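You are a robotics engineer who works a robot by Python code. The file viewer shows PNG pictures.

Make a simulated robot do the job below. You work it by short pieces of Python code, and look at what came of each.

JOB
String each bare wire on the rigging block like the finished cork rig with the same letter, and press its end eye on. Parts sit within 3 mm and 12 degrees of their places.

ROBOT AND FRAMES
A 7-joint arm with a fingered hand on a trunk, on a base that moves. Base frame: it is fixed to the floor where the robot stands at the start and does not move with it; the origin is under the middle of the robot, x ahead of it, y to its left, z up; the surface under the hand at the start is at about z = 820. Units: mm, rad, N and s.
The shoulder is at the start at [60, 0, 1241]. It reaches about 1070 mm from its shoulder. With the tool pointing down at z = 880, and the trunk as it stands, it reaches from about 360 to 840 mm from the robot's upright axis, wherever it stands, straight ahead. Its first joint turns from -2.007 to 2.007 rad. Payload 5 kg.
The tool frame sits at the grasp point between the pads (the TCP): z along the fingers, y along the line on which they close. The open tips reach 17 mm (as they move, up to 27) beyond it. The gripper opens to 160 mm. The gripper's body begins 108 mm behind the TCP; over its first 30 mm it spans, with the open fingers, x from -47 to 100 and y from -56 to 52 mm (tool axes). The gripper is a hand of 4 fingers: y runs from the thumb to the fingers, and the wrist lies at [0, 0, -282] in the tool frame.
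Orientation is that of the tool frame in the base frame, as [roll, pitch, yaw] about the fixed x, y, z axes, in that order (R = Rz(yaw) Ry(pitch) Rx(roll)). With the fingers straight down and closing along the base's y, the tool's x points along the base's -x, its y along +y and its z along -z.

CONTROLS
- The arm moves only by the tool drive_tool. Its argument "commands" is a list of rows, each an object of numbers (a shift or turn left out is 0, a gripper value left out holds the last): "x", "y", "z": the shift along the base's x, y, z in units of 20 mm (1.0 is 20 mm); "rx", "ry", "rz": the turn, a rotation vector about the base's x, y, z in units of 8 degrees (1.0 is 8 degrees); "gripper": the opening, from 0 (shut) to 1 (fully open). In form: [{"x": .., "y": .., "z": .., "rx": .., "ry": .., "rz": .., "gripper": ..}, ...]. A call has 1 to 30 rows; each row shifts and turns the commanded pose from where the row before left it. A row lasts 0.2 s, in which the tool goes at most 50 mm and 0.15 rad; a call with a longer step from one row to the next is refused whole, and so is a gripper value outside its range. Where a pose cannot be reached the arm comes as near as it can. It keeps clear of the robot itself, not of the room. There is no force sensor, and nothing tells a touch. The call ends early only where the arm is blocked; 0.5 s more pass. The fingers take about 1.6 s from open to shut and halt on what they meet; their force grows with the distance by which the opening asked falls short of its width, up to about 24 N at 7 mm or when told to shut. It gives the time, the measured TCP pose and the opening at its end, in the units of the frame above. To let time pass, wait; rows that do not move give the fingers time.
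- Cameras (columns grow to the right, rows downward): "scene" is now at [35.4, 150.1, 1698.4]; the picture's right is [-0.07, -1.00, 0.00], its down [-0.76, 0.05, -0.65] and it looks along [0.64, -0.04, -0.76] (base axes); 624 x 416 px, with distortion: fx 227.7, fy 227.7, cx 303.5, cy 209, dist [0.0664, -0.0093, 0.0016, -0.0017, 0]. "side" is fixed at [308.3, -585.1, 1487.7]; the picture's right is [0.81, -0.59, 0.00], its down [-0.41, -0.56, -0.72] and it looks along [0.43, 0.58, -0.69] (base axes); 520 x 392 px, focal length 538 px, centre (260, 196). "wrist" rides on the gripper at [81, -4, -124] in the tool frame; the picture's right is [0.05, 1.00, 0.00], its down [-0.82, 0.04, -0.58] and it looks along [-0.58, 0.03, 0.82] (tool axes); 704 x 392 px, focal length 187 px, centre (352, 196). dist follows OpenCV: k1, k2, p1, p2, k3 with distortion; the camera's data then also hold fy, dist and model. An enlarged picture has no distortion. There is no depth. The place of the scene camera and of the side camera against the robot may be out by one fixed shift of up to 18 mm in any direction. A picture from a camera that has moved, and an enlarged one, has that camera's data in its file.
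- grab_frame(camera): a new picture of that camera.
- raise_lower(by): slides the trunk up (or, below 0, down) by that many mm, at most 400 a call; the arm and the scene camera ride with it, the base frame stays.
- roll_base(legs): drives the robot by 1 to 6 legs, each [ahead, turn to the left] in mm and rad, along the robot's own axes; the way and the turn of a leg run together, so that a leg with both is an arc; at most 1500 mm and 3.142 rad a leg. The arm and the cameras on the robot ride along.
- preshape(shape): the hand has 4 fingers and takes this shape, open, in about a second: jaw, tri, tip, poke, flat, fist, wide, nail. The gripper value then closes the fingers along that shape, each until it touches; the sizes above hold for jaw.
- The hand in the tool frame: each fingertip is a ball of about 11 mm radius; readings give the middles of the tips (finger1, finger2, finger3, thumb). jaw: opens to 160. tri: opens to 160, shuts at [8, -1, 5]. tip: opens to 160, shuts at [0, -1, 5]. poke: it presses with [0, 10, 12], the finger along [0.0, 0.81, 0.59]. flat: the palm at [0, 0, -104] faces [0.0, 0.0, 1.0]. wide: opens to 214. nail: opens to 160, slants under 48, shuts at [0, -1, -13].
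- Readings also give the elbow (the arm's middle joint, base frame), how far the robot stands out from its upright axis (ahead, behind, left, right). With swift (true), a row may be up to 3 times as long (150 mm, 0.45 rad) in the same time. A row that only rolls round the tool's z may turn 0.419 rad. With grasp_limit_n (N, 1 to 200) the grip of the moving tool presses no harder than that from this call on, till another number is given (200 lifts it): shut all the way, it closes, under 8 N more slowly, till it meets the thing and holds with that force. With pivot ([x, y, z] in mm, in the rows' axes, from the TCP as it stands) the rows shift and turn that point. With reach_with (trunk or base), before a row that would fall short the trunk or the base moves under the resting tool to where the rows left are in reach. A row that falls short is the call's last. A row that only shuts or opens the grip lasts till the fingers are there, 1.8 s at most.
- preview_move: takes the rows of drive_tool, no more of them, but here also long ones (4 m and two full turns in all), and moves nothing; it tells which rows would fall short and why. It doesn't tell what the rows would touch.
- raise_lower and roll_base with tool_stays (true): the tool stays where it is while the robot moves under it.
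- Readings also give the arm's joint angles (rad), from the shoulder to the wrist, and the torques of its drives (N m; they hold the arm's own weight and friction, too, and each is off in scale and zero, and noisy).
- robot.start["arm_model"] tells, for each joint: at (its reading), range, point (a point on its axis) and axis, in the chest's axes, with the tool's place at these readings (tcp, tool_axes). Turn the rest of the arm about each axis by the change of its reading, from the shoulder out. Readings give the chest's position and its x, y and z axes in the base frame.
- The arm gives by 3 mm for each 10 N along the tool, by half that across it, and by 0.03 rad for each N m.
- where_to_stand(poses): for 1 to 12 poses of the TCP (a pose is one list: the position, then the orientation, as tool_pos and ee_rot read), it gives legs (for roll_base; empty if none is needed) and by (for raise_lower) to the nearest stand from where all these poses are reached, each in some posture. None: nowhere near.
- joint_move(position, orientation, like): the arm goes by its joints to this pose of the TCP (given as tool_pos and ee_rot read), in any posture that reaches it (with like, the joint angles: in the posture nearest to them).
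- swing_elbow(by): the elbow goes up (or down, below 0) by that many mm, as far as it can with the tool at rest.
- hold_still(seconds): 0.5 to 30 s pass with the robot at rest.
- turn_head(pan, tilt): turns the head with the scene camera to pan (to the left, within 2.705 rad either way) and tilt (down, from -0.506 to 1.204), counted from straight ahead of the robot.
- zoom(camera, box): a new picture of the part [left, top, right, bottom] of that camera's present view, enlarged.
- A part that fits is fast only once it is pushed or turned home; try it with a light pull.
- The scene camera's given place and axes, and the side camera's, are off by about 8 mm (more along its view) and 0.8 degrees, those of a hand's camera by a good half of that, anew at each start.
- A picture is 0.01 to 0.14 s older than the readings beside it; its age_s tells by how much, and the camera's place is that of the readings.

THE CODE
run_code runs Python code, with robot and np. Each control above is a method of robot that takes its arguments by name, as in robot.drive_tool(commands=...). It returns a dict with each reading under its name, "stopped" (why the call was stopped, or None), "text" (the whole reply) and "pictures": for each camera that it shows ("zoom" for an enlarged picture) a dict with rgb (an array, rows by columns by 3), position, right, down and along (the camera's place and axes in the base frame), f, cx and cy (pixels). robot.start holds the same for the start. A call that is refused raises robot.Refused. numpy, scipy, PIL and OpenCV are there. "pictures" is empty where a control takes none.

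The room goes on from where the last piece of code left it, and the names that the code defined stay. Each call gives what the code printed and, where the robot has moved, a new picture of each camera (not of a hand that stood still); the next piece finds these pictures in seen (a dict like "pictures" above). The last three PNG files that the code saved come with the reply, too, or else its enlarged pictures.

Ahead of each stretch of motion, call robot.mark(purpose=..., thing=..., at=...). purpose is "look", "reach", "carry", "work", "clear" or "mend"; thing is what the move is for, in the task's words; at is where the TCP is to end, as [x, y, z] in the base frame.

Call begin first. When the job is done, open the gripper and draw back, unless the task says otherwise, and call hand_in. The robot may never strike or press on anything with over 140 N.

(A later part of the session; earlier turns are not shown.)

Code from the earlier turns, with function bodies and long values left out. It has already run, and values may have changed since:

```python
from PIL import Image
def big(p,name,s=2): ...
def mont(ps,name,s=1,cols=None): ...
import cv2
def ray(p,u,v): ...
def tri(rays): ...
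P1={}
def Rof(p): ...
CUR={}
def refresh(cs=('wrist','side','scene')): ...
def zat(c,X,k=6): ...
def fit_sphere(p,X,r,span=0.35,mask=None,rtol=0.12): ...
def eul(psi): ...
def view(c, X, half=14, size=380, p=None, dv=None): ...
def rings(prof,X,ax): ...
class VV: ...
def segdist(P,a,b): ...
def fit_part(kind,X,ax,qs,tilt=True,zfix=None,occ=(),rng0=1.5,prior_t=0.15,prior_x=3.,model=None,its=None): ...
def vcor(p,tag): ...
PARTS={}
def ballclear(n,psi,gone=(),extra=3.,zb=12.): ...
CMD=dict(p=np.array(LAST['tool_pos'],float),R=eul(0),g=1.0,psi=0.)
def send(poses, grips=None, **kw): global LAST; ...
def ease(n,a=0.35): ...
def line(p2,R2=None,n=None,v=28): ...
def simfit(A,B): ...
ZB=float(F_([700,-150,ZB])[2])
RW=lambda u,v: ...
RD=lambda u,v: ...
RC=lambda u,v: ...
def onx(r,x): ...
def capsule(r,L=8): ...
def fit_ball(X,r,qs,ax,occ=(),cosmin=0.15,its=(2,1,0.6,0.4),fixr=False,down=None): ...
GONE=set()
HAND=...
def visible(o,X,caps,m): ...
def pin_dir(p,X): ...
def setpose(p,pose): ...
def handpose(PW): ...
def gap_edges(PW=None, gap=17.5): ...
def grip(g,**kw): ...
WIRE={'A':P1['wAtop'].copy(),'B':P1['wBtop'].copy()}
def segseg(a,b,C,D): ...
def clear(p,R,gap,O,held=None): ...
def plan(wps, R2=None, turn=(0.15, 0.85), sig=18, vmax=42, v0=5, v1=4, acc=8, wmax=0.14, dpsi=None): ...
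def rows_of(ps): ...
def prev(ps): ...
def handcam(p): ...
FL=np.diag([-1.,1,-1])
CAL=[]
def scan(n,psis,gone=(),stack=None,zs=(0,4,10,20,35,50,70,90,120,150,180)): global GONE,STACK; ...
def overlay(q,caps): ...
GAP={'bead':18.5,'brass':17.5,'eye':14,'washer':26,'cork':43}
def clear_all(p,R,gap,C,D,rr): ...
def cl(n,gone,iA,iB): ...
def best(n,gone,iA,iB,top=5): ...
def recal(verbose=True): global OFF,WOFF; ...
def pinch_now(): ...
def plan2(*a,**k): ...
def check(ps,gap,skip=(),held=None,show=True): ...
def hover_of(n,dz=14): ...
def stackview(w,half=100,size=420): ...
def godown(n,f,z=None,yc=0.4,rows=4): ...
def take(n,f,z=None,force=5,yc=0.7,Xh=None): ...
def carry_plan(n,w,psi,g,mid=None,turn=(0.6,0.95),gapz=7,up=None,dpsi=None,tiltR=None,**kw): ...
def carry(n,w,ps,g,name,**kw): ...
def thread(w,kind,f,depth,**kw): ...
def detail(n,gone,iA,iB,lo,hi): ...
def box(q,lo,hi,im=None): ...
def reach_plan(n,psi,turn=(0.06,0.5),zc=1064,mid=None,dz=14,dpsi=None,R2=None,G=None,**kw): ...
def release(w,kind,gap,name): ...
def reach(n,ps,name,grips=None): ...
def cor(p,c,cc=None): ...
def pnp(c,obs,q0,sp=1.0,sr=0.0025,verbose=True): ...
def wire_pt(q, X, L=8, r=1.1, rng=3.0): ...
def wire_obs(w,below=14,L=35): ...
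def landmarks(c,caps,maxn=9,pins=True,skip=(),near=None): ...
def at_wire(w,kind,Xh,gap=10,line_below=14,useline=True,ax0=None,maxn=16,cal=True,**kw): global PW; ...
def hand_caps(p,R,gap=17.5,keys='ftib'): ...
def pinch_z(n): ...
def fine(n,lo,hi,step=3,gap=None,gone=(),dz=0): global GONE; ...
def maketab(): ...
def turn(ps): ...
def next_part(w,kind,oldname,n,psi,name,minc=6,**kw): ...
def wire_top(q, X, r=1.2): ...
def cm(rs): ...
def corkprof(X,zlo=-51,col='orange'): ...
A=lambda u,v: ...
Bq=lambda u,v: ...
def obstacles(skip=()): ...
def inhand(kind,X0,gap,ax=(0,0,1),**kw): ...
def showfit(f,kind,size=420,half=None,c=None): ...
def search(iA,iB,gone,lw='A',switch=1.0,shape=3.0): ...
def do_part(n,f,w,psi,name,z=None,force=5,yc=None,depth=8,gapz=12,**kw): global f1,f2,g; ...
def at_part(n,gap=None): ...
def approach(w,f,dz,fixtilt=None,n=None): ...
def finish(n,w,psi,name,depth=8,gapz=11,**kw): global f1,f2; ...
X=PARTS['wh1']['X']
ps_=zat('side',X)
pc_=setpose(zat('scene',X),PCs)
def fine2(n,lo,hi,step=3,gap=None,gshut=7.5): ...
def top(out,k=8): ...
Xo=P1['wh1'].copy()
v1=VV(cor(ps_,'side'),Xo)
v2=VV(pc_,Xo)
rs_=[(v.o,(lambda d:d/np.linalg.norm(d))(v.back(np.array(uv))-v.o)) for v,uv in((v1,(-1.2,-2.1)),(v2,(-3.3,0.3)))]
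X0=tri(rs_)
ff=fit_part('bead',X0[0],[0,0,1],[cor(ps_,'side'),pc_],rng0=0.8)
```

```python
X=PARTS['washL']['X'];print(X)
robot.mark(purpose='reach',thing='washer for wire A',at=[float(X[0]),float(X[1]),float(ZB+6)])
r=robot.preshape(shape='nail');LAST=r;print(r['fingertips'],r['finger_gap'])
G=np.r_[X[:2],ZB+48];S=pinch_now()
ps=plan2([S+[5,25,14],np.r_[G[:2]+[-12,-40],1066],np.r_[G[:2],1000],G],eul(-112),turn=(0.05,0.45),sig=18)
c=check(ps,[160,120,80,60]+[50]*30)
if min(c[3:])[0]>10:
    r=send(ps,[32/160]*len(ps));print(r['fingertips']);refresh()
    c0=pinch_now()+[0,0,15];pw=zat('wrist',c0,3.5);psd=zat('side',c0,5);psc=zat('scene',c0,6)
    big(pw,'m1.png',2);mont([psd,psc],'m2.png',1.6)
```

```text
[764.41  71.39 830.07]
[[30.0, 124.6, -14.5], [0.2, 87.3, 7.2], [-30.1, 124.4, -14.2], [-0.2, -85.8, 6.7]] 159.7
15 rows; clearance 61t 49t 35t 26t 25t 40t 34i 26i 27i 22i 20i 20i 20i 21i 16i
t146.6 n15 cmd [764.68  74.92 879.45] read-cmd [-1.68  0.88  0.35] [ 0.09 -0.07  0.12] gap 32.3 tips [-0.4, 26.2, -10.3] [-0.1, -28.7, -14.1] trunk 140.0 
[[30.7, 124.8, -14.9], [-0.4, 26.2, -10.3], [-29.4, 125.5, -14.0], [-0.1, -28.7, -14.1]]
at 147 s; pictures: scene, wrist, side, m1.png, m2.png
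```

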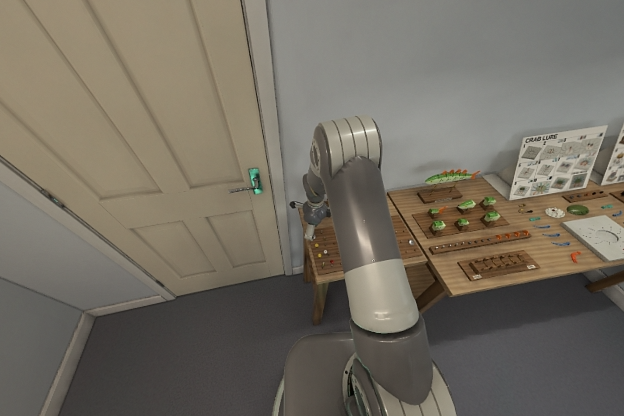

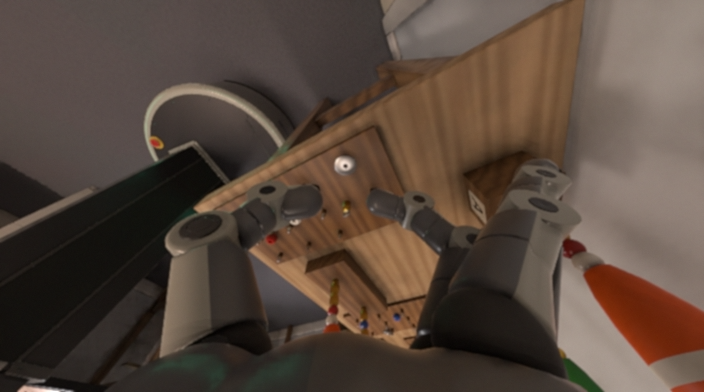

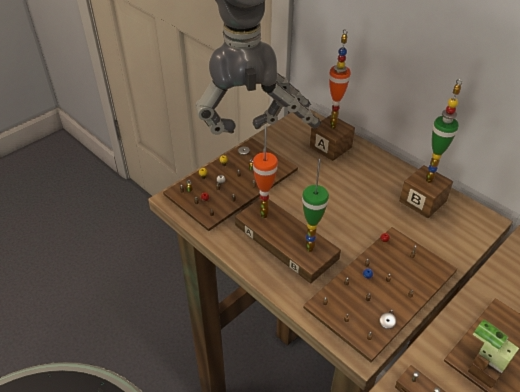

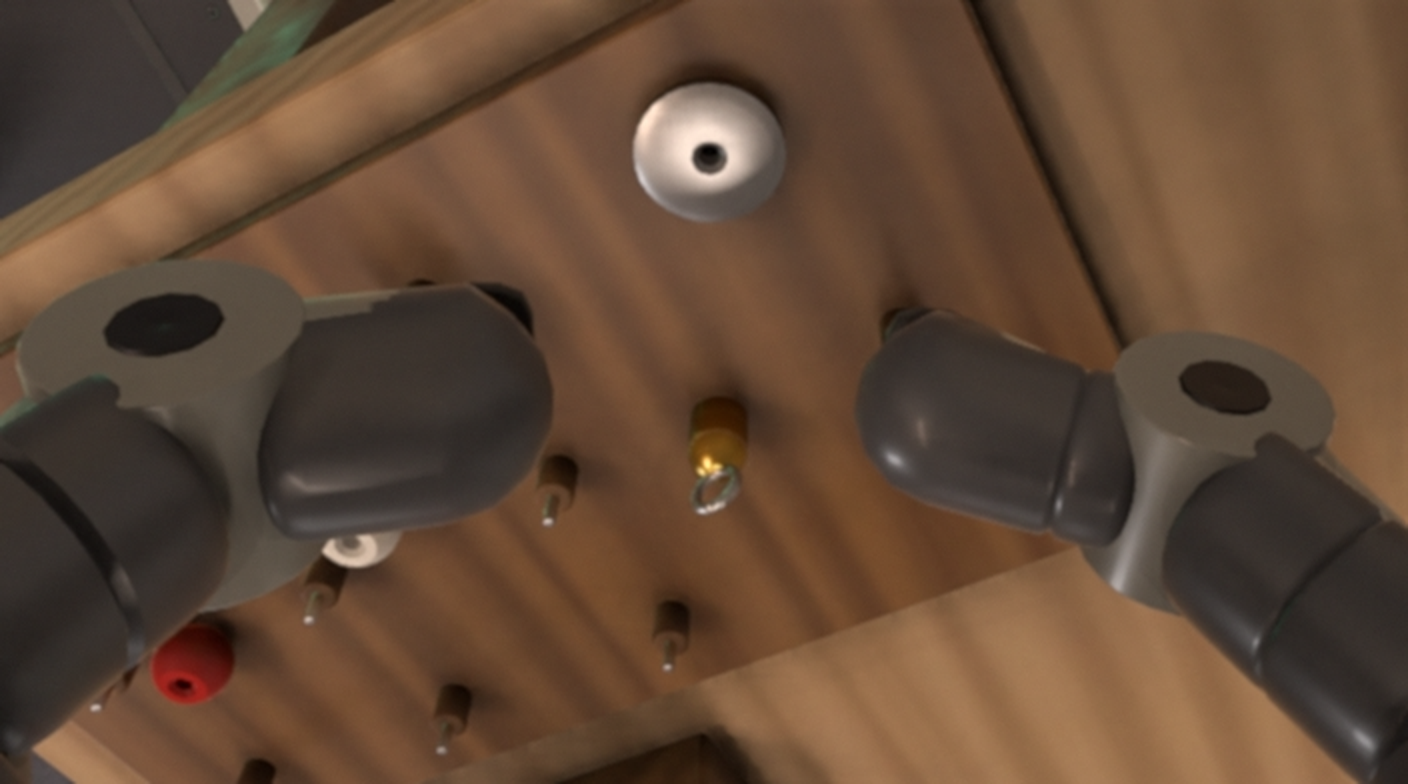

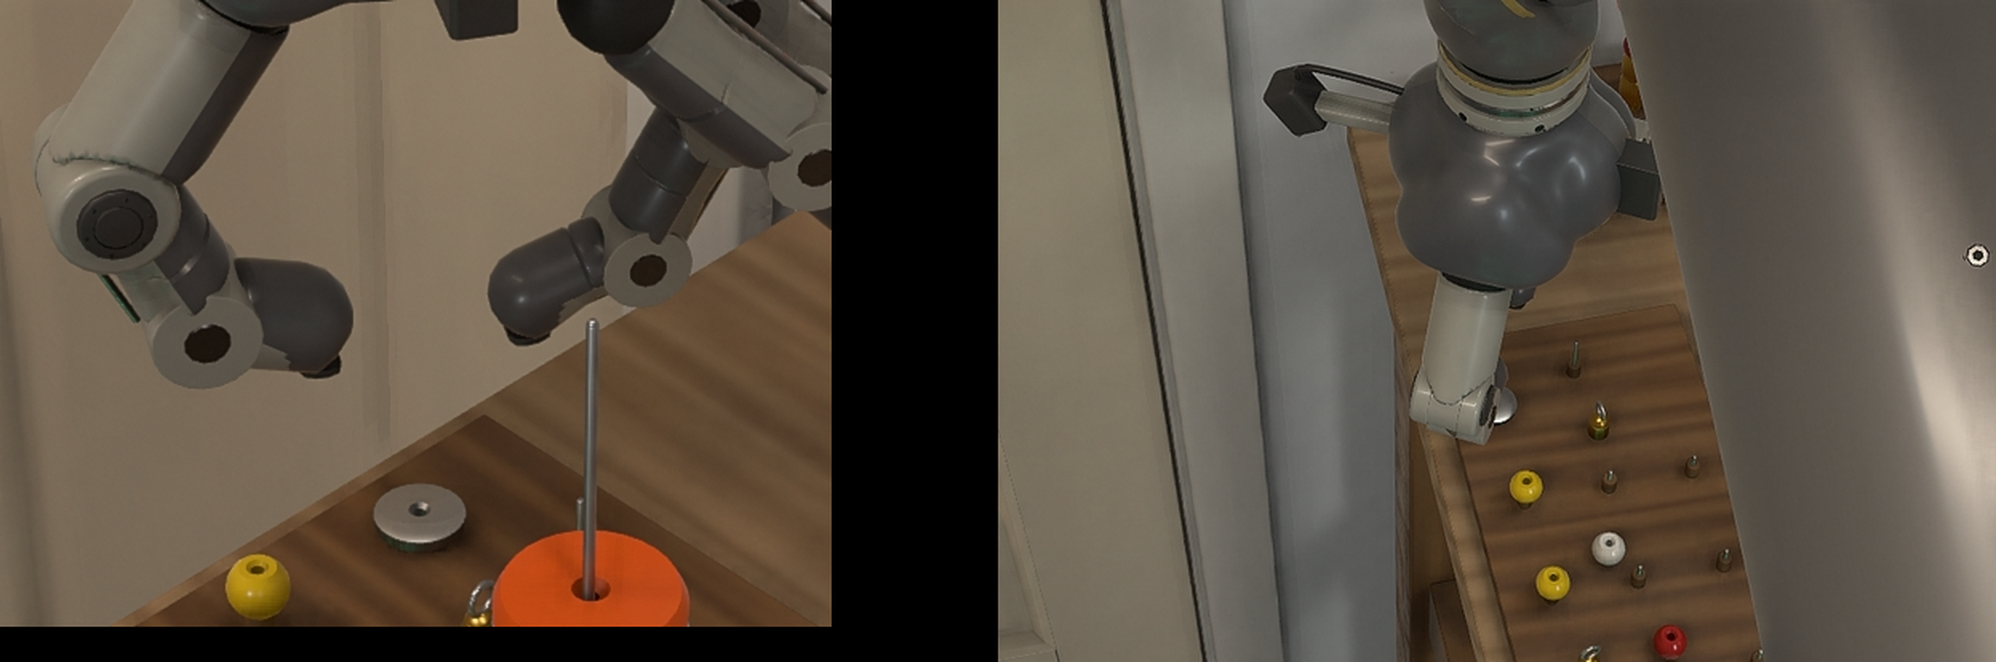

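```python
HAND_TIP={k:list(v) for k,v in HAND.items()}
HAND['f']=[([0,19,-15],[0,43,-27],10.5),([0,43,-27],[0,66,-62],12),([0,66,-62],[0,33,-107],13),([0,14,-4],[0,24,-8],2)]
HAND['t']=[([0,-21.5,-19],[0,-45,-22],12.8),([0,-45,-22],[0,-72,-55],14.5),([0,-72,-55],[0,-42,-110],17),([0,-13,-5],[0,-26,-6],2)]
PW=pnp('wrist',landmarks('wrist',hand_caps(pinch_now(),CMD['R'].as_matrix(),32,'fti'),12),cor(CUR['wrist'],'wrist'),1.0);hp,hR=handpose(PW)
qw,qd=setpose(pw,PW),cor(psd,'side')
H=lambda X:hR.T@(X-hp)
def onx(r,x):
    o,d=r;o=H(o);d=hR.T@d;return o+d*(x-o[0])/d[0]
print('pinch above board',hp[2]-ZB)
print('tdip',onx(RW(163,324),13),onx(RD(207,343),-13));print('fdip',onx(RW(1224,387),10.3),onx(RD(648,270),-10.3));print('tpip',onx(RD(116,226),-15))
for n,rs_ in dict(ftip=[RW(950,410),RD(534,291)],ttip=[RW(430,405),RD(297,318)]).items():
    X,e=tri(rs_);print(n,H(X),e)
print('edges',onx(RW(553,405),0),onx(RW(857,410),0))
print('thumb nail: near corner',onx(RW(525,295),5),'side',onx(RD(338,373),-5),onx(RD(341,360),0))
print('finger nail',onx(RW(893,318),4),'side',onx(RD(510,341),-4),onx(RD(507,333),0))
c1=hp+hR@[0,0,-8]
mont([VV(cor(zat('side',c1),'side'),c1).render(36,720),VV(setpose(zat('wrist',c1),PW),c1).render(36,720)],'m1.png')
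```

```text
pnp wrist [1.28 0.24 0.23] sd [0.37 0.25 0.47] redL:0.19 p7:0.22 p8:0.14 p4:0.27 p5:0.23 p1:0.31 p2:0.24 p12:0.05 p9:0.03 p13:0.13
pinch above board 48.23032797758924
tdip [ 13.   -51.26 -25.32] [-13.   -51.78 -24.74]
fdip [ 10.3   51.16 -25.01] [-10.3   51.32 -24.35]
tpip [-15.   -70.33 -61.11]
ftip [ -0.53  26.8  -15.9 ] [0.1, 0.1]
ttip [ -0.56 -28.77 -18.47] [0.0, 0.0]
edges [  0.   -15.81 -18.4 ] [  0.    16.44 -17.22]
thumb nail: near corner [  5.   -20.45  -4.79] side [ -5.   -20.65  -4.59] [ -0.   -18.84  -4.3 ]
finger nail [ 4.   20.93 -4.92] side [-4.   20.32 -5.38] [ 0.   20.61 -4.72]
at 147 s; pictures: m1.png
```

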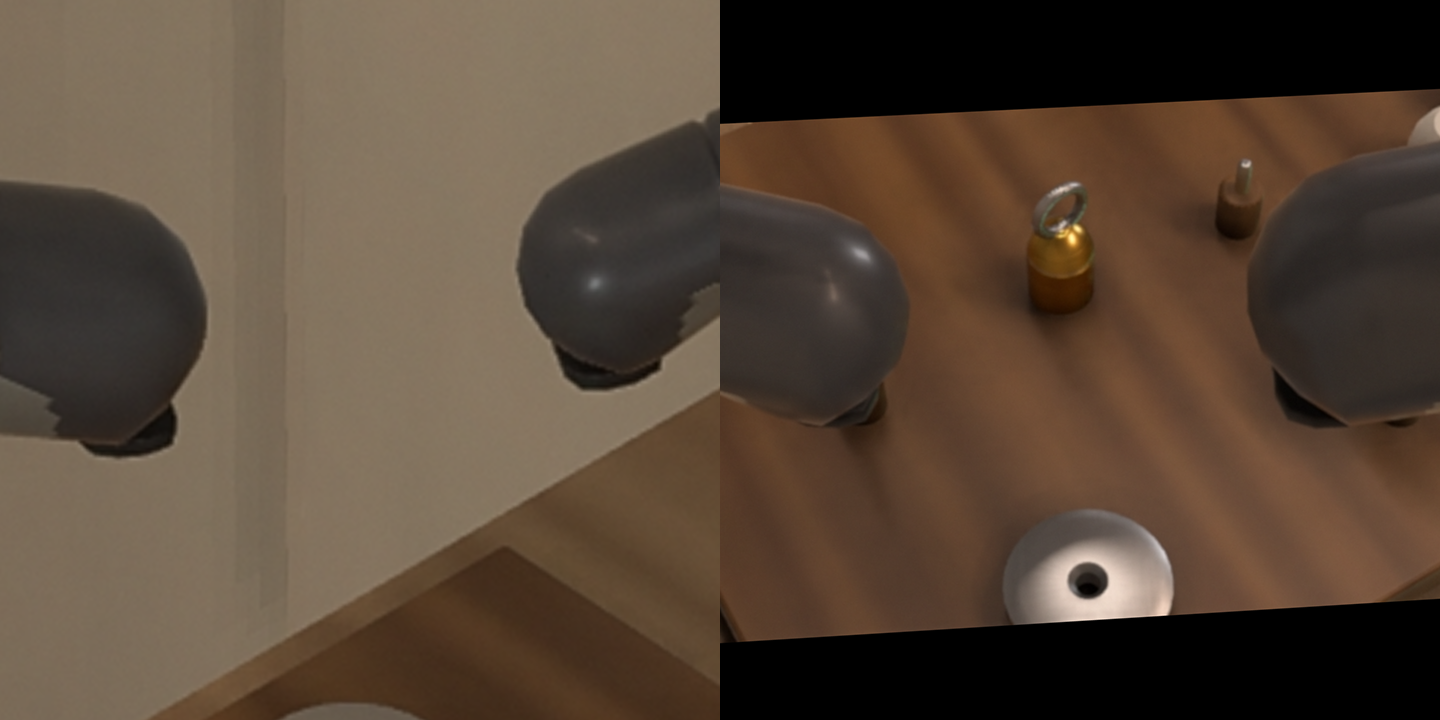

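```python
HAND['f']=[([0,19.5,-15.9],[0,45.4,-24.7],10.4),([0,45.4,-24.7],[0,66,-62],11.8),([0,66,-62],[0,33,-107],13),([0,15,-6],[0,24,-8],1.8)]
HAND['t']=[([0,-21.5,-18.5],[0,-45.7,-25],12.9),([0,-45.7,-25],[0,-67,-61],14.5),([0,-67,-61],[0,-42,-110],17),([0,-13.5,-6],[0,-26,-6.5],1.8)]
HAND_NAIL={k:list(v) for k,v in HAND.items()}
_pz=pinch_z
def pinch_z(n): return ZB-4.3 if PARTS[n]['kind']=='washer' else _pz(n)
top(fine2('washL',-124,-100,4,gap=32,gshut=14))
def at_washer(n,gap):
    global PW
    P=PARTS[n];refresh(['wrist','side']);hp0=pinch_now()
    ob=landmarks('wrist',hand_caps(hp0,CMD['R'].as_matrix(),gap,'fti'),12,near=P['X']);p=zat('wrist',P['X'])
    PW=pnp('wrist',ob,cor(CUR['wrist'],'wrist'),1.0,verbose=False);hp,hR=handpose(PW)
    f=fit_part('washer',P['X'],P['ax'],[setpose(p,PW)],tilt=False,zfix=P['X'][2],occ=hand_caps(hp,hR,gap,'ft'));d=Rof(PW).T@(f['X']-PW['position']);ob.append((n,P['X'],d/np.linalg.norm(d),0.15))
    print(' seen-map',f['X']-P['X'],f['stat']);PW=pnp('wrist',ob,cor(CUR['wrist'],'wrist'),0.8);hp,hR=handpose(PW)
    f.update(hp=hp,hR=hR,Xh=FL@hR.T@(P['X']-hp),pw=p);print(' in hand',f['Xh'],'nails above board %.2f'%(hp[2]+4.2-ZB));return f
f=at_washer('washL',32)
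goal=np.r_[PARTS['washL']['X'][:2],ZB-4.2+6]-f['hR'][:,1]*0.6
ps=line(CMD['p']+goal-f['hp'],n=5);c=check(ps,32,['washL'])
if min(c)[0]>2.5:
    r=send(ps);f=at_washer('washL',32)
    Image.fromarray(np.hstack([f['pw']['rgb'],zat('side',PARTS['washL']['X'])['rgb']])).save('m1.png')
```

```text
-120.0 f13.6/peg18 t13.8/yL2 i9.5/sAblue b80.1/pin18
-116.0 f15.7/peg18 t10.8/yL2 i8.1/sAblue b80.1/pin18
-124.0 f11.3/peg18 t16.7/yL2 i4.5/sAblue b80.1/pin18
-112.0 f17.7/peg18 t7.8/yL2 i3.5/sAblue b80.2/pin18
-108.0 f19.7/peg18 t4.8/yL2 i0.6/sAblue b80.4/pin18
-104.0 f21.5/peg18 t1.7/yL2 i-0.2/sAblue b80.6/pin18
-100.0 f23.3/peg18 t-1.7/yL2 i1.2/sAblue b80.8/pin18
 seen-map [0.15 0.04 0.  ] [[66, 31, 32]]
 pnp wrist [ 1.14  0.09 -0.09] sd [0.18 0.22 0.43] p7:0.14 p8:0.10 p4:0.10 p5:0.08 p2:0.02 p12:0.05 p9:0.05 p13:0.12 washL:0.01
 in hand [  0.25  -1.11 -44.93] nails above board 52.11
5 rows; clearance 13i 8i/sAblue 5i/sAblue 5i/sAblue 5i/sAblue
t148.1 n5 cmd [762.98  75.06 833.34] read-cmd [-1.08 -1.06  1.96] [ 0.09 -0.07  0.12] gap 32.3 tips [-0.4, 26.2, -10.3] [-0.1, -28.7, -14.1] trunk 140.0 
 seen-map [-0.1   0.26  0.  ] [[77, 32, 32]]
 pnp wrist [0.62 0.34 1.02] sd [0.15 0.14 0.21] wh1:0.12 p7:0.18 p8:0.13 sAred0:0.04 p4:0.08 p5:0.03 p2:0.03 washL:0.17
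 in hand [0.04 1.18 0.06] nails above board 7.12
at 148 s; pictures: scene, wrist, side, m1.png
```

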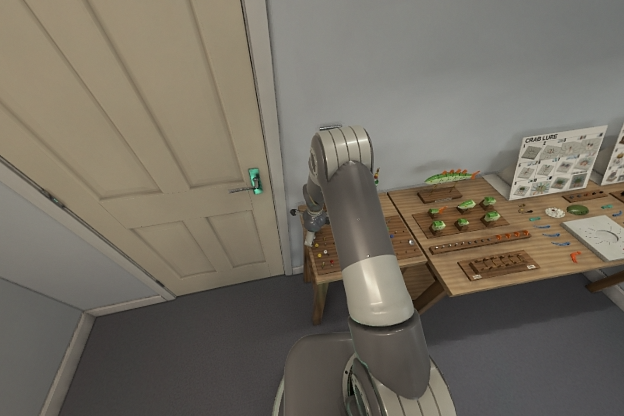

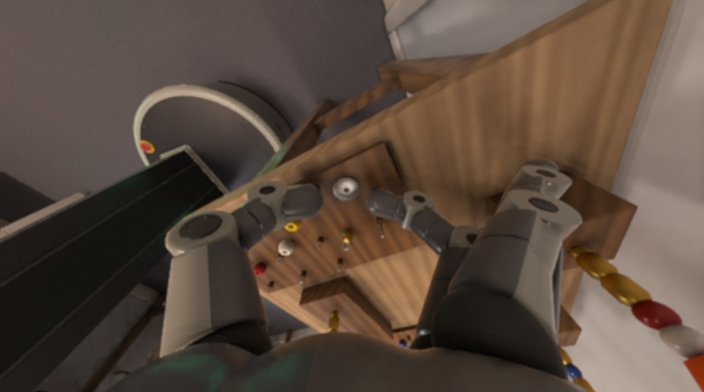

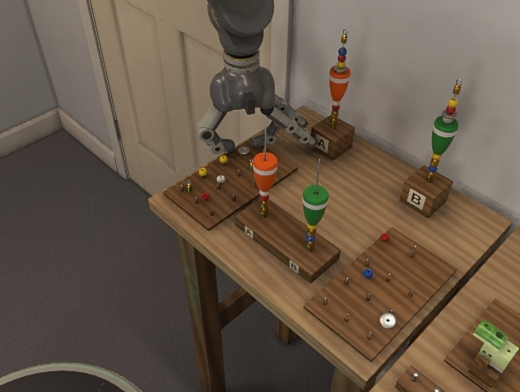

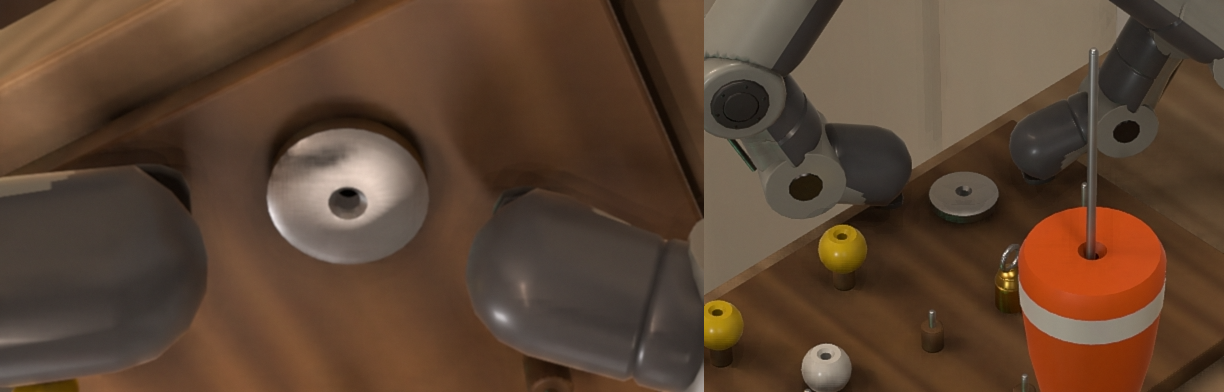

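```python
goal=np.r_[PARTS['washL']['X'][:2],ZB-4.2-0.4]-f['hR'][:,1]*0.8
r=send(line(CMD['p']+goal-f['hp'],n=3))
r=grip(0,grasp_limit_n=5);print(r['fingertips']);refresh(['wrist','side'])
g=inhand('washer',[0,0.8,7.5],max(r['finger_gap'],8),prior_x=1.0)
Image.fromarray(np.hstack([g['p']['rgb'],view('side',PARTS['washL']['X'],30,392),cv2.resize(g['ims'][0],(392,392))])).save('m1.png')
```

```text
t149.0 n3 cmd [763.32  74.88 825.82] read-cmd [-1.32 -0.58  2.18] [ 0.09 -0.07  0.12] gap 32.5 tips [-0.4, 26.2, -10.3] [-0.1, -28.7, -14.1] trunk 140.0 
t150.7 n1 cmd [763.32  74.88 825.82] read-cmd [-1.42 -0.48  2.58] [ 0.09 -0.07  0.12] gap 12.1 tips [0.5, 14.7, -12.4] [0.1, -22.7, -14.5] trunk 140.0 
[[30.0, 113.0, -5.8], [0.5, 14.7, -12.4], [-29.8, 112.9, -6.2], [0.1, -22.7, -14.5]]
 in hand [ 0.03 -1.04  7.67] [ 1.4  13.59] [[29, 12, 8]]
at 151 s; pictures: scene, wrist, side, m1.png
```

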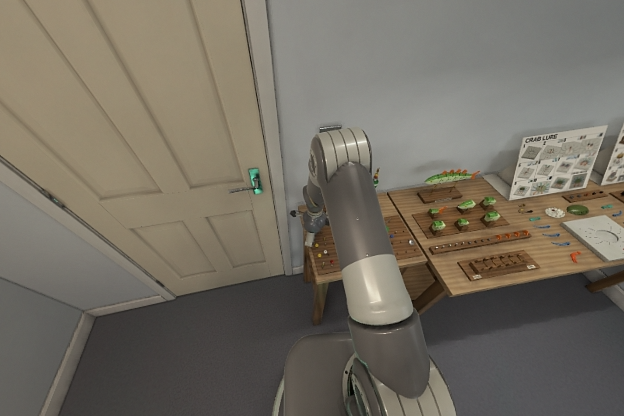

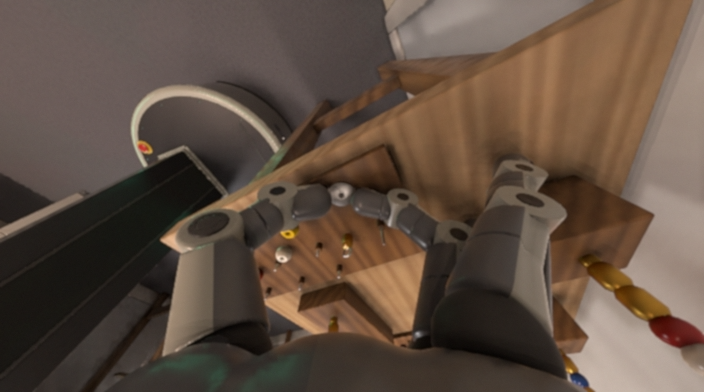

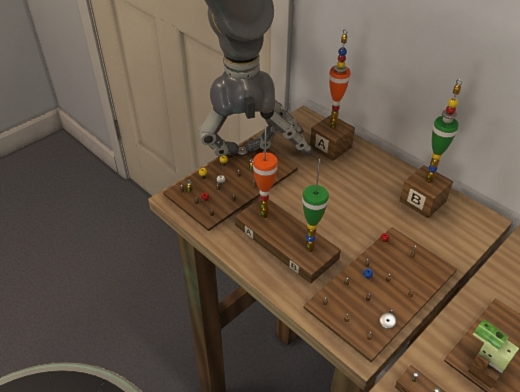

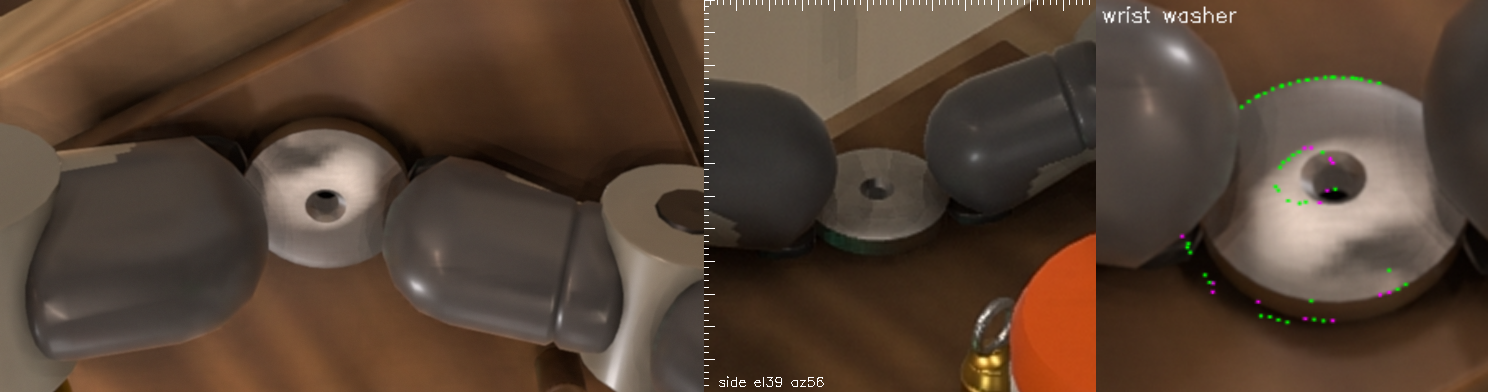

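```python
g=inhand('washer',[0,-3.2,7.2],13,prior_x=1.0)
robot.mark(purpose='carry',thing='washer onto wire A',at=[float(WIRE['A'][0]),float(WIRE['A'][1]),1030])
p0=CMD['p'].copy();r=send([(p0+[0,0,z],CMD['R']) for z in(3,8)]);refresh(['wrist','side']);print(r['fingertips'])
g1=inhand('washer',g['X'],13,prior_x=1.0)
Image.fromarray(np.hstack([cv2.resize(g['ims'][0],(392,392)),cv2.resize(g1['ims'][0],(392,392)),view('side',PARTS['washL']['X']+[0,0,7],24,392)])).save('m1.png')
```

```text
in hand [ 0.35 -2.56  7.18] [-0.32  1.22] [[47, 31, 17]]
t151.5 n2 cmd [763.32  74.88 833.82] read-cmd [-1.62  0.12  1.98] [ 0.09 -0.07  0.12] gap 11.8 tips [-0.3, 14.6, -11.9] [0.1, -22.7, -14.5] trunk 140.0 
[[30.0, 106.9, -1.8], [-0.3, 14.6, -11.9], [-29.4, 107.0, -1.0], [0.1, -22.7, -14.5]]
 in hand [ 0.18 -2.29  6.98] [0.   3.65] [[50, 29, 15]]
at 152 s; pictures: scene, wrist, side, m1.png
```

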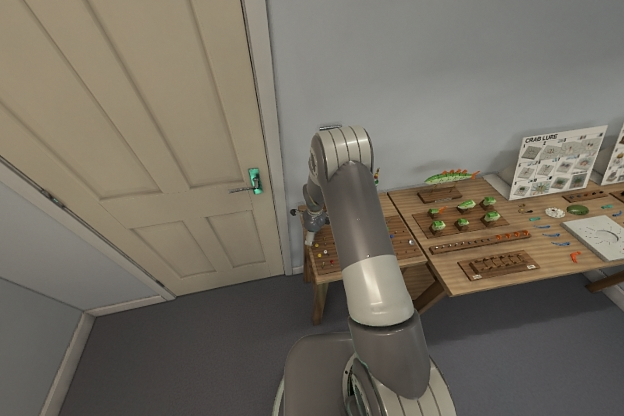

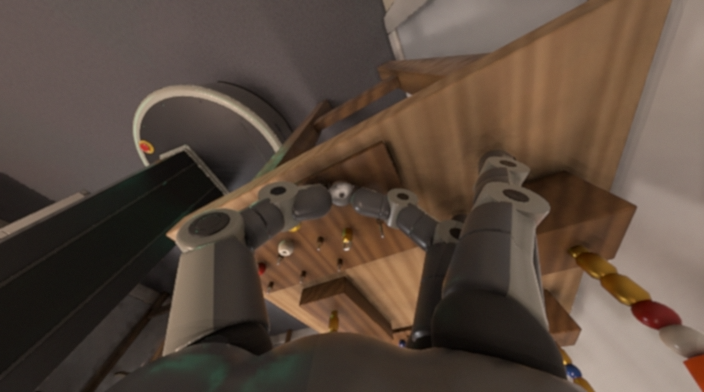

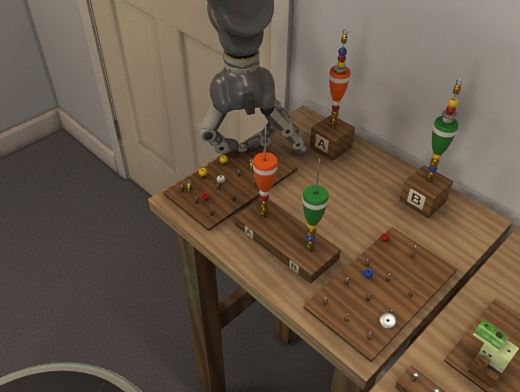

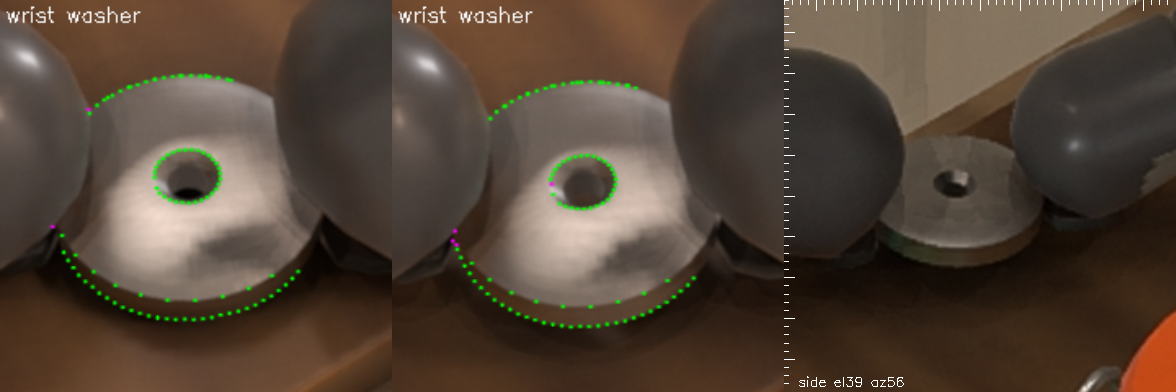

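```python
g=g1;S=pinch_now()
ps,c=carry_plan('washL','A',-122,g,turn=(0.55,0.92),gapz=9,mid=[np.r_[S[:2],900],np.r_[S[:2]+[-14,-8],1056]],v0=6,acc=6)
if min(c[1:-1])[0]>4: f1=carry('washL','A',ps,g,'washer',line_below=11)
```

```text
16 rows; clearance 5i/sAblue 5i/sAblue 8i/sAblue 17i 23i 23i 26i 38i 40i 40i 56i 46h 29h 13h 2h/wireA -4h/wireA
at 152 s; pictures: none, as the robot has not moved
```

```python
f1=carry('washL','A',ps,g,'washer',line_below=11)
```

```text
t155.2 n16 cmd [ 687.13  -97.28 1036.  ] read-cmd [-1.53  0.18  1.6 ] [-0.37  0.06  0.1 ] gap 11.7 tips [-0.3, 14.6, -11.9] [0.3, -21.3, -12.3] trunk 140.0 
 pnp wrist [ 0.08 -0.05  0.95] sd [0.15 0.2  0.13] wh1:0.03 yL1:0.00 redL:0.40 sBblue:0.08 redR2:0.02 p8:0.14 p7:0.21 p5:0.18 p4:0.17 p2:0.17 p1:0.20 p0:0.20 p15:0.14 p16:0.28 p17:0.28 LA0:0.01 LA1:0.00 LA2:0.02
 bottom-wiretop [ 0.16  0.4  10.32] tilt [ 1.58 -1.39] | in hand [-0.15 -2.53  7.35] [0.88 2.15] [[46, 32, 11], [51, 28, 15]] | wire in side 0.34 | rot [-0.49  0.23 -0.12]
at 155 s; pictures: scene, wrist, side, m1.png
```

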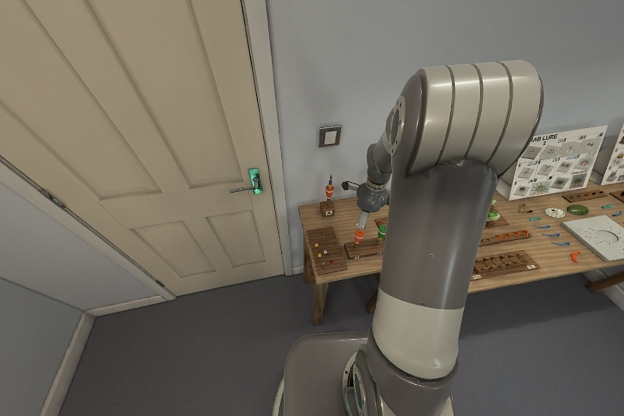

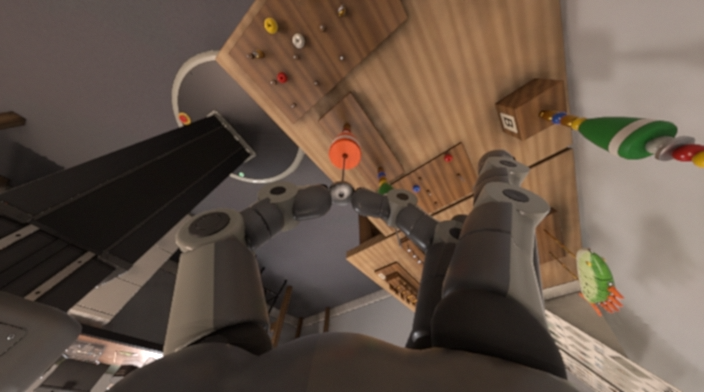

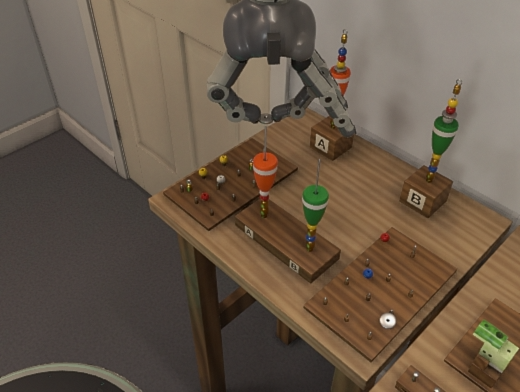

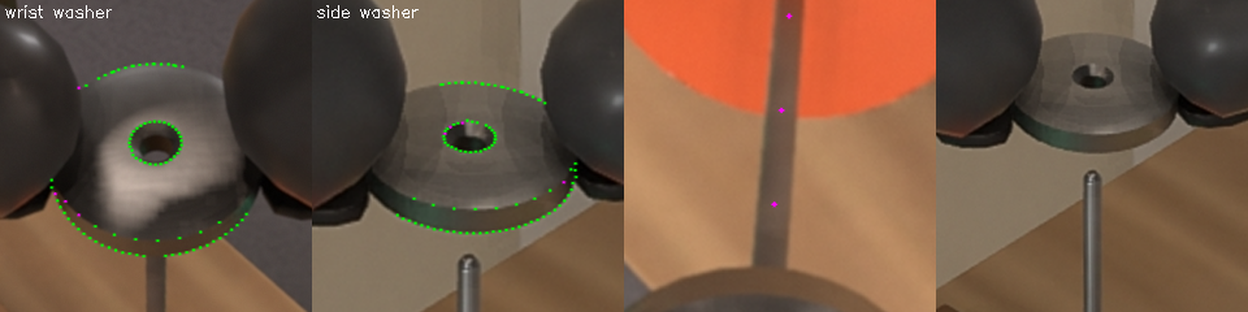

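```python
f2=thread('A','washer',f1,10)
```

```text
t156.8 n7 cmd [ 686.91  -97.62 1015.78] read-cmd [-0.91 -0.28  1.12] [-0.37  0.06 -0.02] gap 11.7 tips [-0.3, 14.6, -11.9] [0.3, -21.3, -12.3] trunk 140.0 
 pnp wrist [ 0.43 -0.02  0.79] sd [0.14 0.18 0.13] wh1:0.03 yL1:0.03 redL:0.43 sBblue:0.04 redR2:0.06 p8:0.17 p7:0.20 p5:0.18 p4:0.18 p2:0.21 p1:0.19 p0:0.21 p15:0.14 p16:0.19 p17:0.26 LA0:0.01 LA1:0.02
 bottom-wiretop [  0.11  -0.04 -10.36] tilt [ 1.46 -1.32] | in hand [ 0.06 -2.61  7.05] [0.91 1.98] [[46, 28, 13], [49, 26, 13]] | wire in side 0.04 | rot [-0.51  0.26 -0.15]
at 157 s; pictures: scene, wrist, side, m1.png
```

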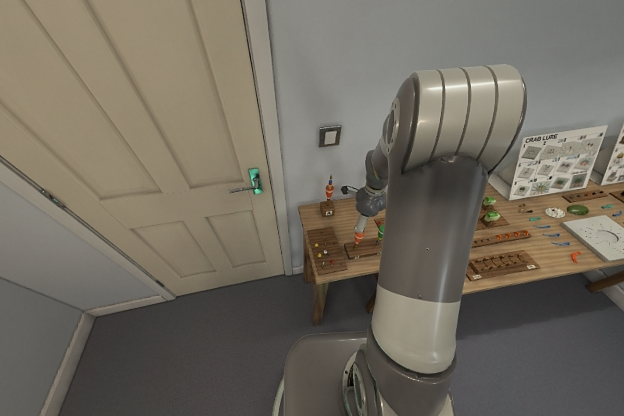

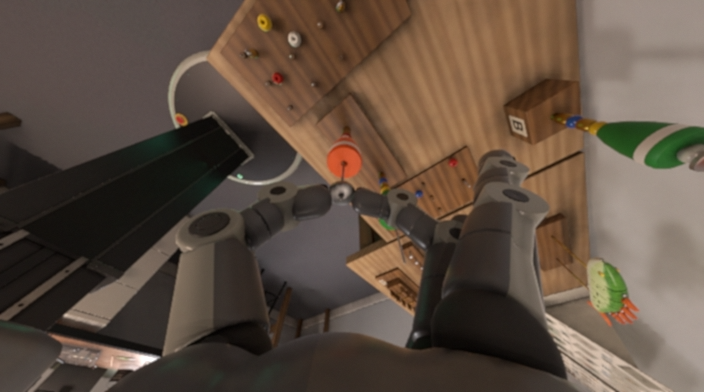

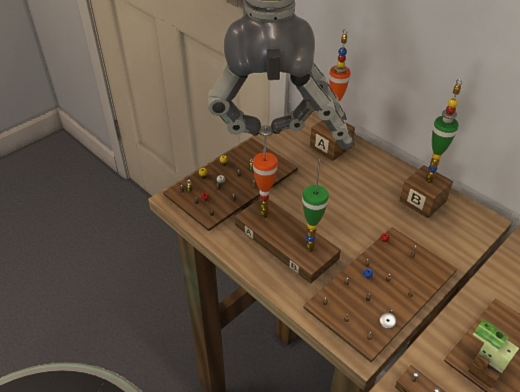

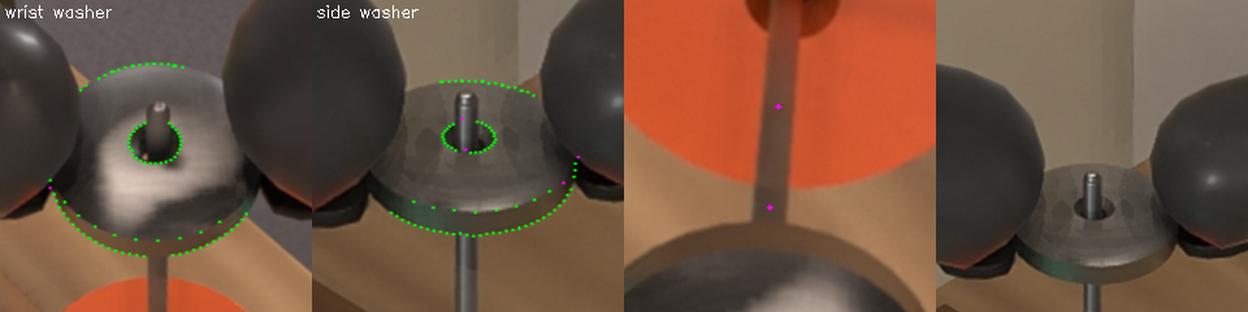

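```python
release('A','washer',30,'washer');sv_=stackview('A',size=392)
S=pinch_now();r=send(line(CMD['p']+[-3,8,1058-S[2]],n=4))
n='yL1';robot.mark(purpose='reach',thing='yellow bead for wire A',at=[float(a) for a in hover_of(n,5)])
r=robot.preshape(shape='tip');LAST=r;HAND.update({k:list(v) for k,v in HAND_TIP.items()})
recal();G=hover_of(n)
ps=plan2([np.r_[G[:2]+[6,-40],1062],np.r_[G[:2],1000],G],eul(-203),turn=(0.0,0.6),sig=18)
c=check(ps,[160,130,100,70,40]+[20]*30);prev(ps)
if min(c[:-1])[0]>8:
    f=reach(n,ps,'yellow bead for wire A',[18/160]*len(ps))
    Image.fromarray(np.hstack([f['pw']['rgb'],zat('side',PARTS[n]['X']+[0,0,15])['rgb'][:,60:460],sv_[:,100:292]])).save('m1.png')
```

```text
t158.3 n1 cmd [ 686.91  -97.62 1015.78] read-cmd [-1.11 -0.18  1.32] [-0.37  0.06  0.1 ] gap 30.1 tips [0.9, 25.5, -11.6] [-0.1, -27.5, -14.7] trunk 140.0 
t159.5 n4 cmd [ 683.91  -89.62 1062.34] read-cmd [-1.21  0.12  2.16] [-0.33 -0.1  -0.02] gap 30.0 tips [0.9, 25.5, -11.6] [-0.1, -27.5, -14.7] trunk 140.0 
 OFF [ 0.31 -0.47  4.9 ] WOFF [ 0.13 -3.96  0.61] rms [0.49 0.46 0.5 ]
17 rows; clearance 59i 54f 37f 32f 34i 27i 26i 29i 16i 12i/wireA 14i 28i 21i 22i 23i 13f 8f/yL1
every row is in reach
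t164.3 n17 cmd [661.75  57.79 862.18] read-cmd [-1.25 -0.79  1.02] [-0.06  0.09 -0.09] gap 18.5 tips [0.0, 19.1, 5.9] [0.0, -22.3, 4.5] trunk 140.0 
 seen-map [ 0.08 -0.05 -0.  ] [[80, 32, 26, 25]]
 pnp wrist [ 1.41 -0.03 -0.51] sd [0.12 0.09 0.28] wh1:0.03 yL2:0.04 p4:0.29 p0:0.02 p7:0.15 p5:0.15 p8:0.06 p2:0.07 yL1:0.05
 part in hand [  1.21   0.52 -16.3 ] edges [-8.38  9.63] | pinch above board 30.29 pinch-model [ 1.41 -0.03 -0.51] [0.14 0.31 0.01]
at 164 s; pictures: scene, wrist, side, m1.png
```

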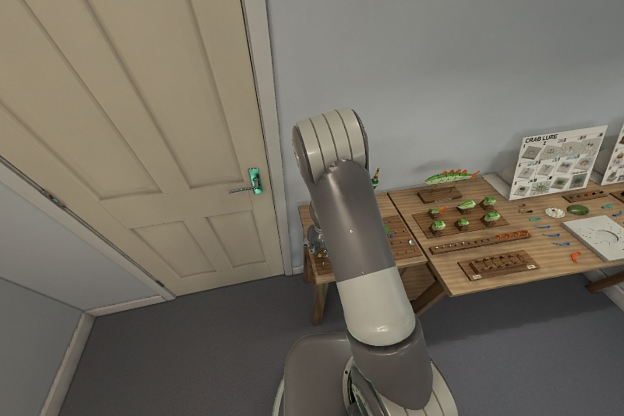

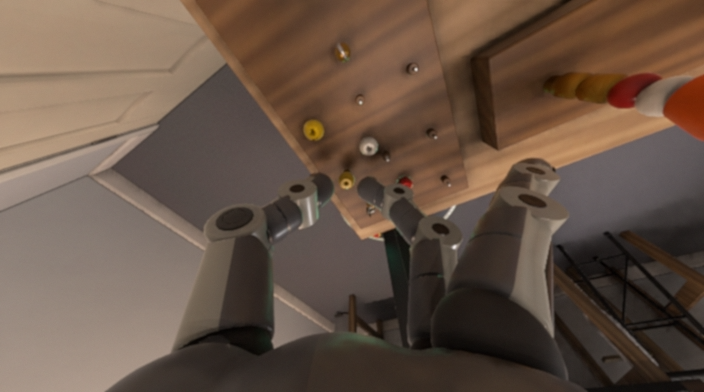

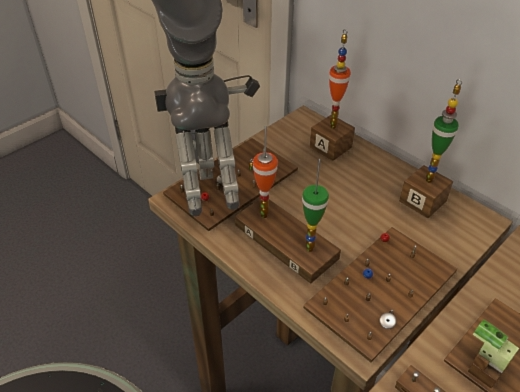

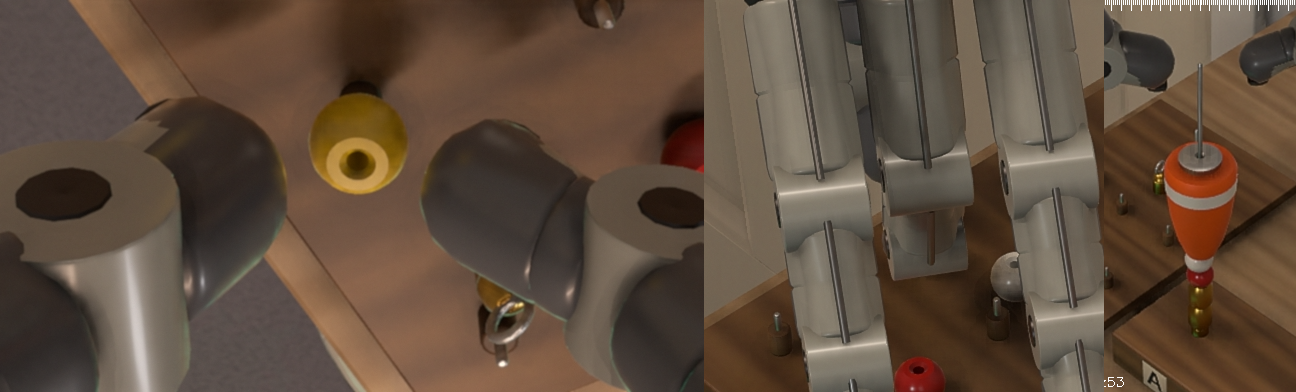

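```python
_godown=godown
def godown(n,f,z=None,yc=0.4,rows=4):
    f=dict(f);e=f['hp']-pinch_now();e[2]=0;f['hp']=f['hp']-0.35*e
    return _godown(n,f,z,yc,rows)
do_part('yL1',f,'A',-135,'yellow bead',force=4,v0=3,turn=(0.45,0.95),yc=0.4)
```

```text
t165.4 n4 cmd [660.99  58.18 848.69] read-cmd [-1.19  0.32  0.61] [-0.06  0.09 -0.09] gap 18.5 tips [0.0, 19.1, 5.9] [0.0, -22.3, 4.5] trunk 140.0 
t166.5 n1 cmd [660.99  58.18 848.69] read-cmd [-1.29  0.32  0.91] [-0.06  0.09 -0.09] gap 11.2 tips [-0.2, 15.7, 5.8] [0.0, -18.1, 4.0] trunk 140.0 
 in hand [-0.59  0.34 -3.13] [0.39 0.58] [[49, 31, 28, 26]]
18 rows; clearance 12i/block 15f 21f 22i 22i 24i 39i 39i 38i 37i 38i 34i 36i 45f 34f 23f 16h 11h/wireA
t170.6 n18 cmd [ 684.11  -96.44 1052.6 ] read-cmd [-1.01 -0.26  2.2 ] [ 0.1  -0.15  0.03] gap 10.4 tips [-0.2, 15.7, 5.8] [0.0, -18.1, 4.0] trunk 140.0 
 pnp wrist [ 1.13 -0.57  1.12] sd [0.19 0.17 0.13] yL2:0.08 wh1:0.06 redL:0.43 sBblue:0.17 redR2:0.08 bl2:0.09 p8:0.14 p7:0.19 p5:0.18 p4:0.17 p2:0.18 p3:0.18 p1:0.15 p0:0.16 p15:0.11 p16:0.24 LA0:0.01 LA1:0.00 LA2:0.00
 bottom-wiretop [ 0.99 -0.74 12.62] tilt [0.55 0.01] | in hand [-0.46  0.33 -3.63] [-0.12  0.45] [[46, 32, 22, 14], [41, 26, 26, 29]] | wire in side 0.01 | rot [-0.24  0.15 -0.06]
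t172.0 n6 cmd [ 683.11  -95.7  1032.08] read-cmd [-1.01 -0.7   2.42] [ 0.06 -0.19  0.03] gap 10.4 tips [-0.2, 15.7, 5.8] [0.0, -18.1, 4.0] trunk 140.0 
 pnp wrist [ 0.22 -0.63  0.95] sd [0.17 0.16 0.13] wh1:0.06 redL:0.44 sBblue:0.11 redR2:0.01 bl2:0.07 p8:0.22 p7:0.18 p5:0.17 p4:0.14 p2:0.17 p3:0.20 p1:0.13 p0:0.13 p15:0.10 p16:0.16 p13:0.19 LA0:0.00 LA1:0.01
 bottom-wiretop [-0.32  0.26 -7.28] tilt [-0.39 -0.15] | in hand [-1.03  0.48 -2.84] [ 0.59 -0.02] [[43, 32, 20, 15], [31, 27, 27, 28]] | wire in side -0.02 | rot [-0.24  0.05 -0.12]
at 172 s; pictures: scene, wrist, side, m1.png
```

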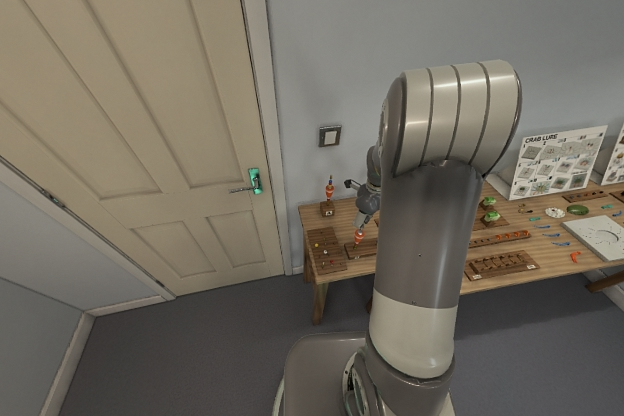

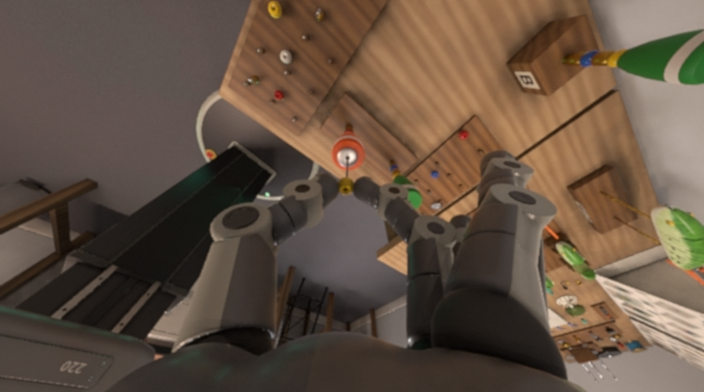

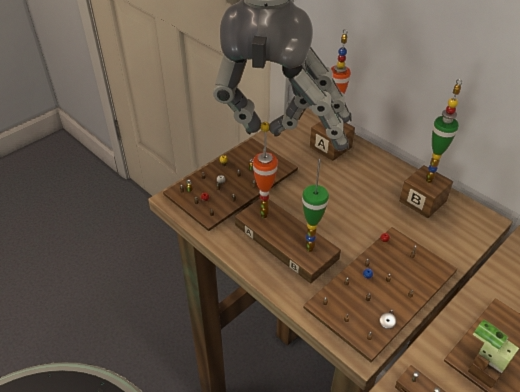

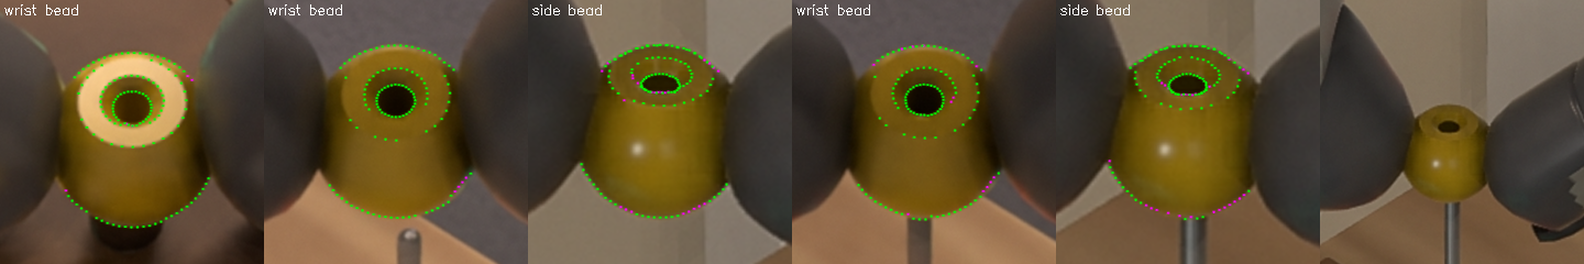

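```python
recal();top(fine2('wh1',-122,-112,1),4)
f=next_part('A','bead','yellow bead','wh1',-117,'white bead for wire B',turn=(0.07,0.4))
```

```text
OFF [ 0.37 -0.49  4.9 ] WOFF [ 0.2  -4.03  0.65] rms [0.55 0.47 0.54]
-117.0 f3.7/peg7 t3.7/peg3 i9.9/pin18 b52.5/corkA
-116.0 f3.4/peg7 t4.0/peg3 i8.2/pin18 b52.8/corkA
-118.0 f4.0/peg7 t3.4/peg3 i11.6/pin18 b52.2/corkA
-115.0 f3.1/peg7 t4.3/peg3 i6.5/pin18 b53.0/corkA
13 rows; clearance 7f/wireA 11f/wireA 20f 27f 49f 72i 75i 61i 55i 45i 25i 14t 10t/pin3
t173.3 n1 cmd [ 683.11  -95.7  1032.08] read-cmd [-1.21 -0.8   2.62] [ 0.06 -0.19  0.03] gap 17.1 tips [-0.1, 19.3, 7.6] [-0.8, -22.0, 4.0] trunk 140.0 
t176.3 n13 cmd [682.48  29.98 859.95] read-cmd [-1.18  0.22  1.75] [-0.04  0.06 -0.15] gap 17.3 tips [0.2, 19.4, 5.5] [-0.8, -22.0, 4.0] trunk 140.0 
 seen-map [0.08 0.03 0.  ] [[90, 29, 24, 23]]
 pnp wrist [ 0.7   1.04 -0.64] sd [0.11 0.17 0.37] p4:0.08 yL2:0.02 p3:0.31 p7:0.11 p5:0.15 p0:0.16 p2:0.08 wh1:0.05
 part in hand [  1.1   -0.08 -21.91] edges [-8.14  9.34] | pinch above board 27.96 pinch-model [ 0.7   1.04 -0.64] [-0.25  0.32 -0.09]
at 176 s; pictures: scene, wrist, side, m1.png
```

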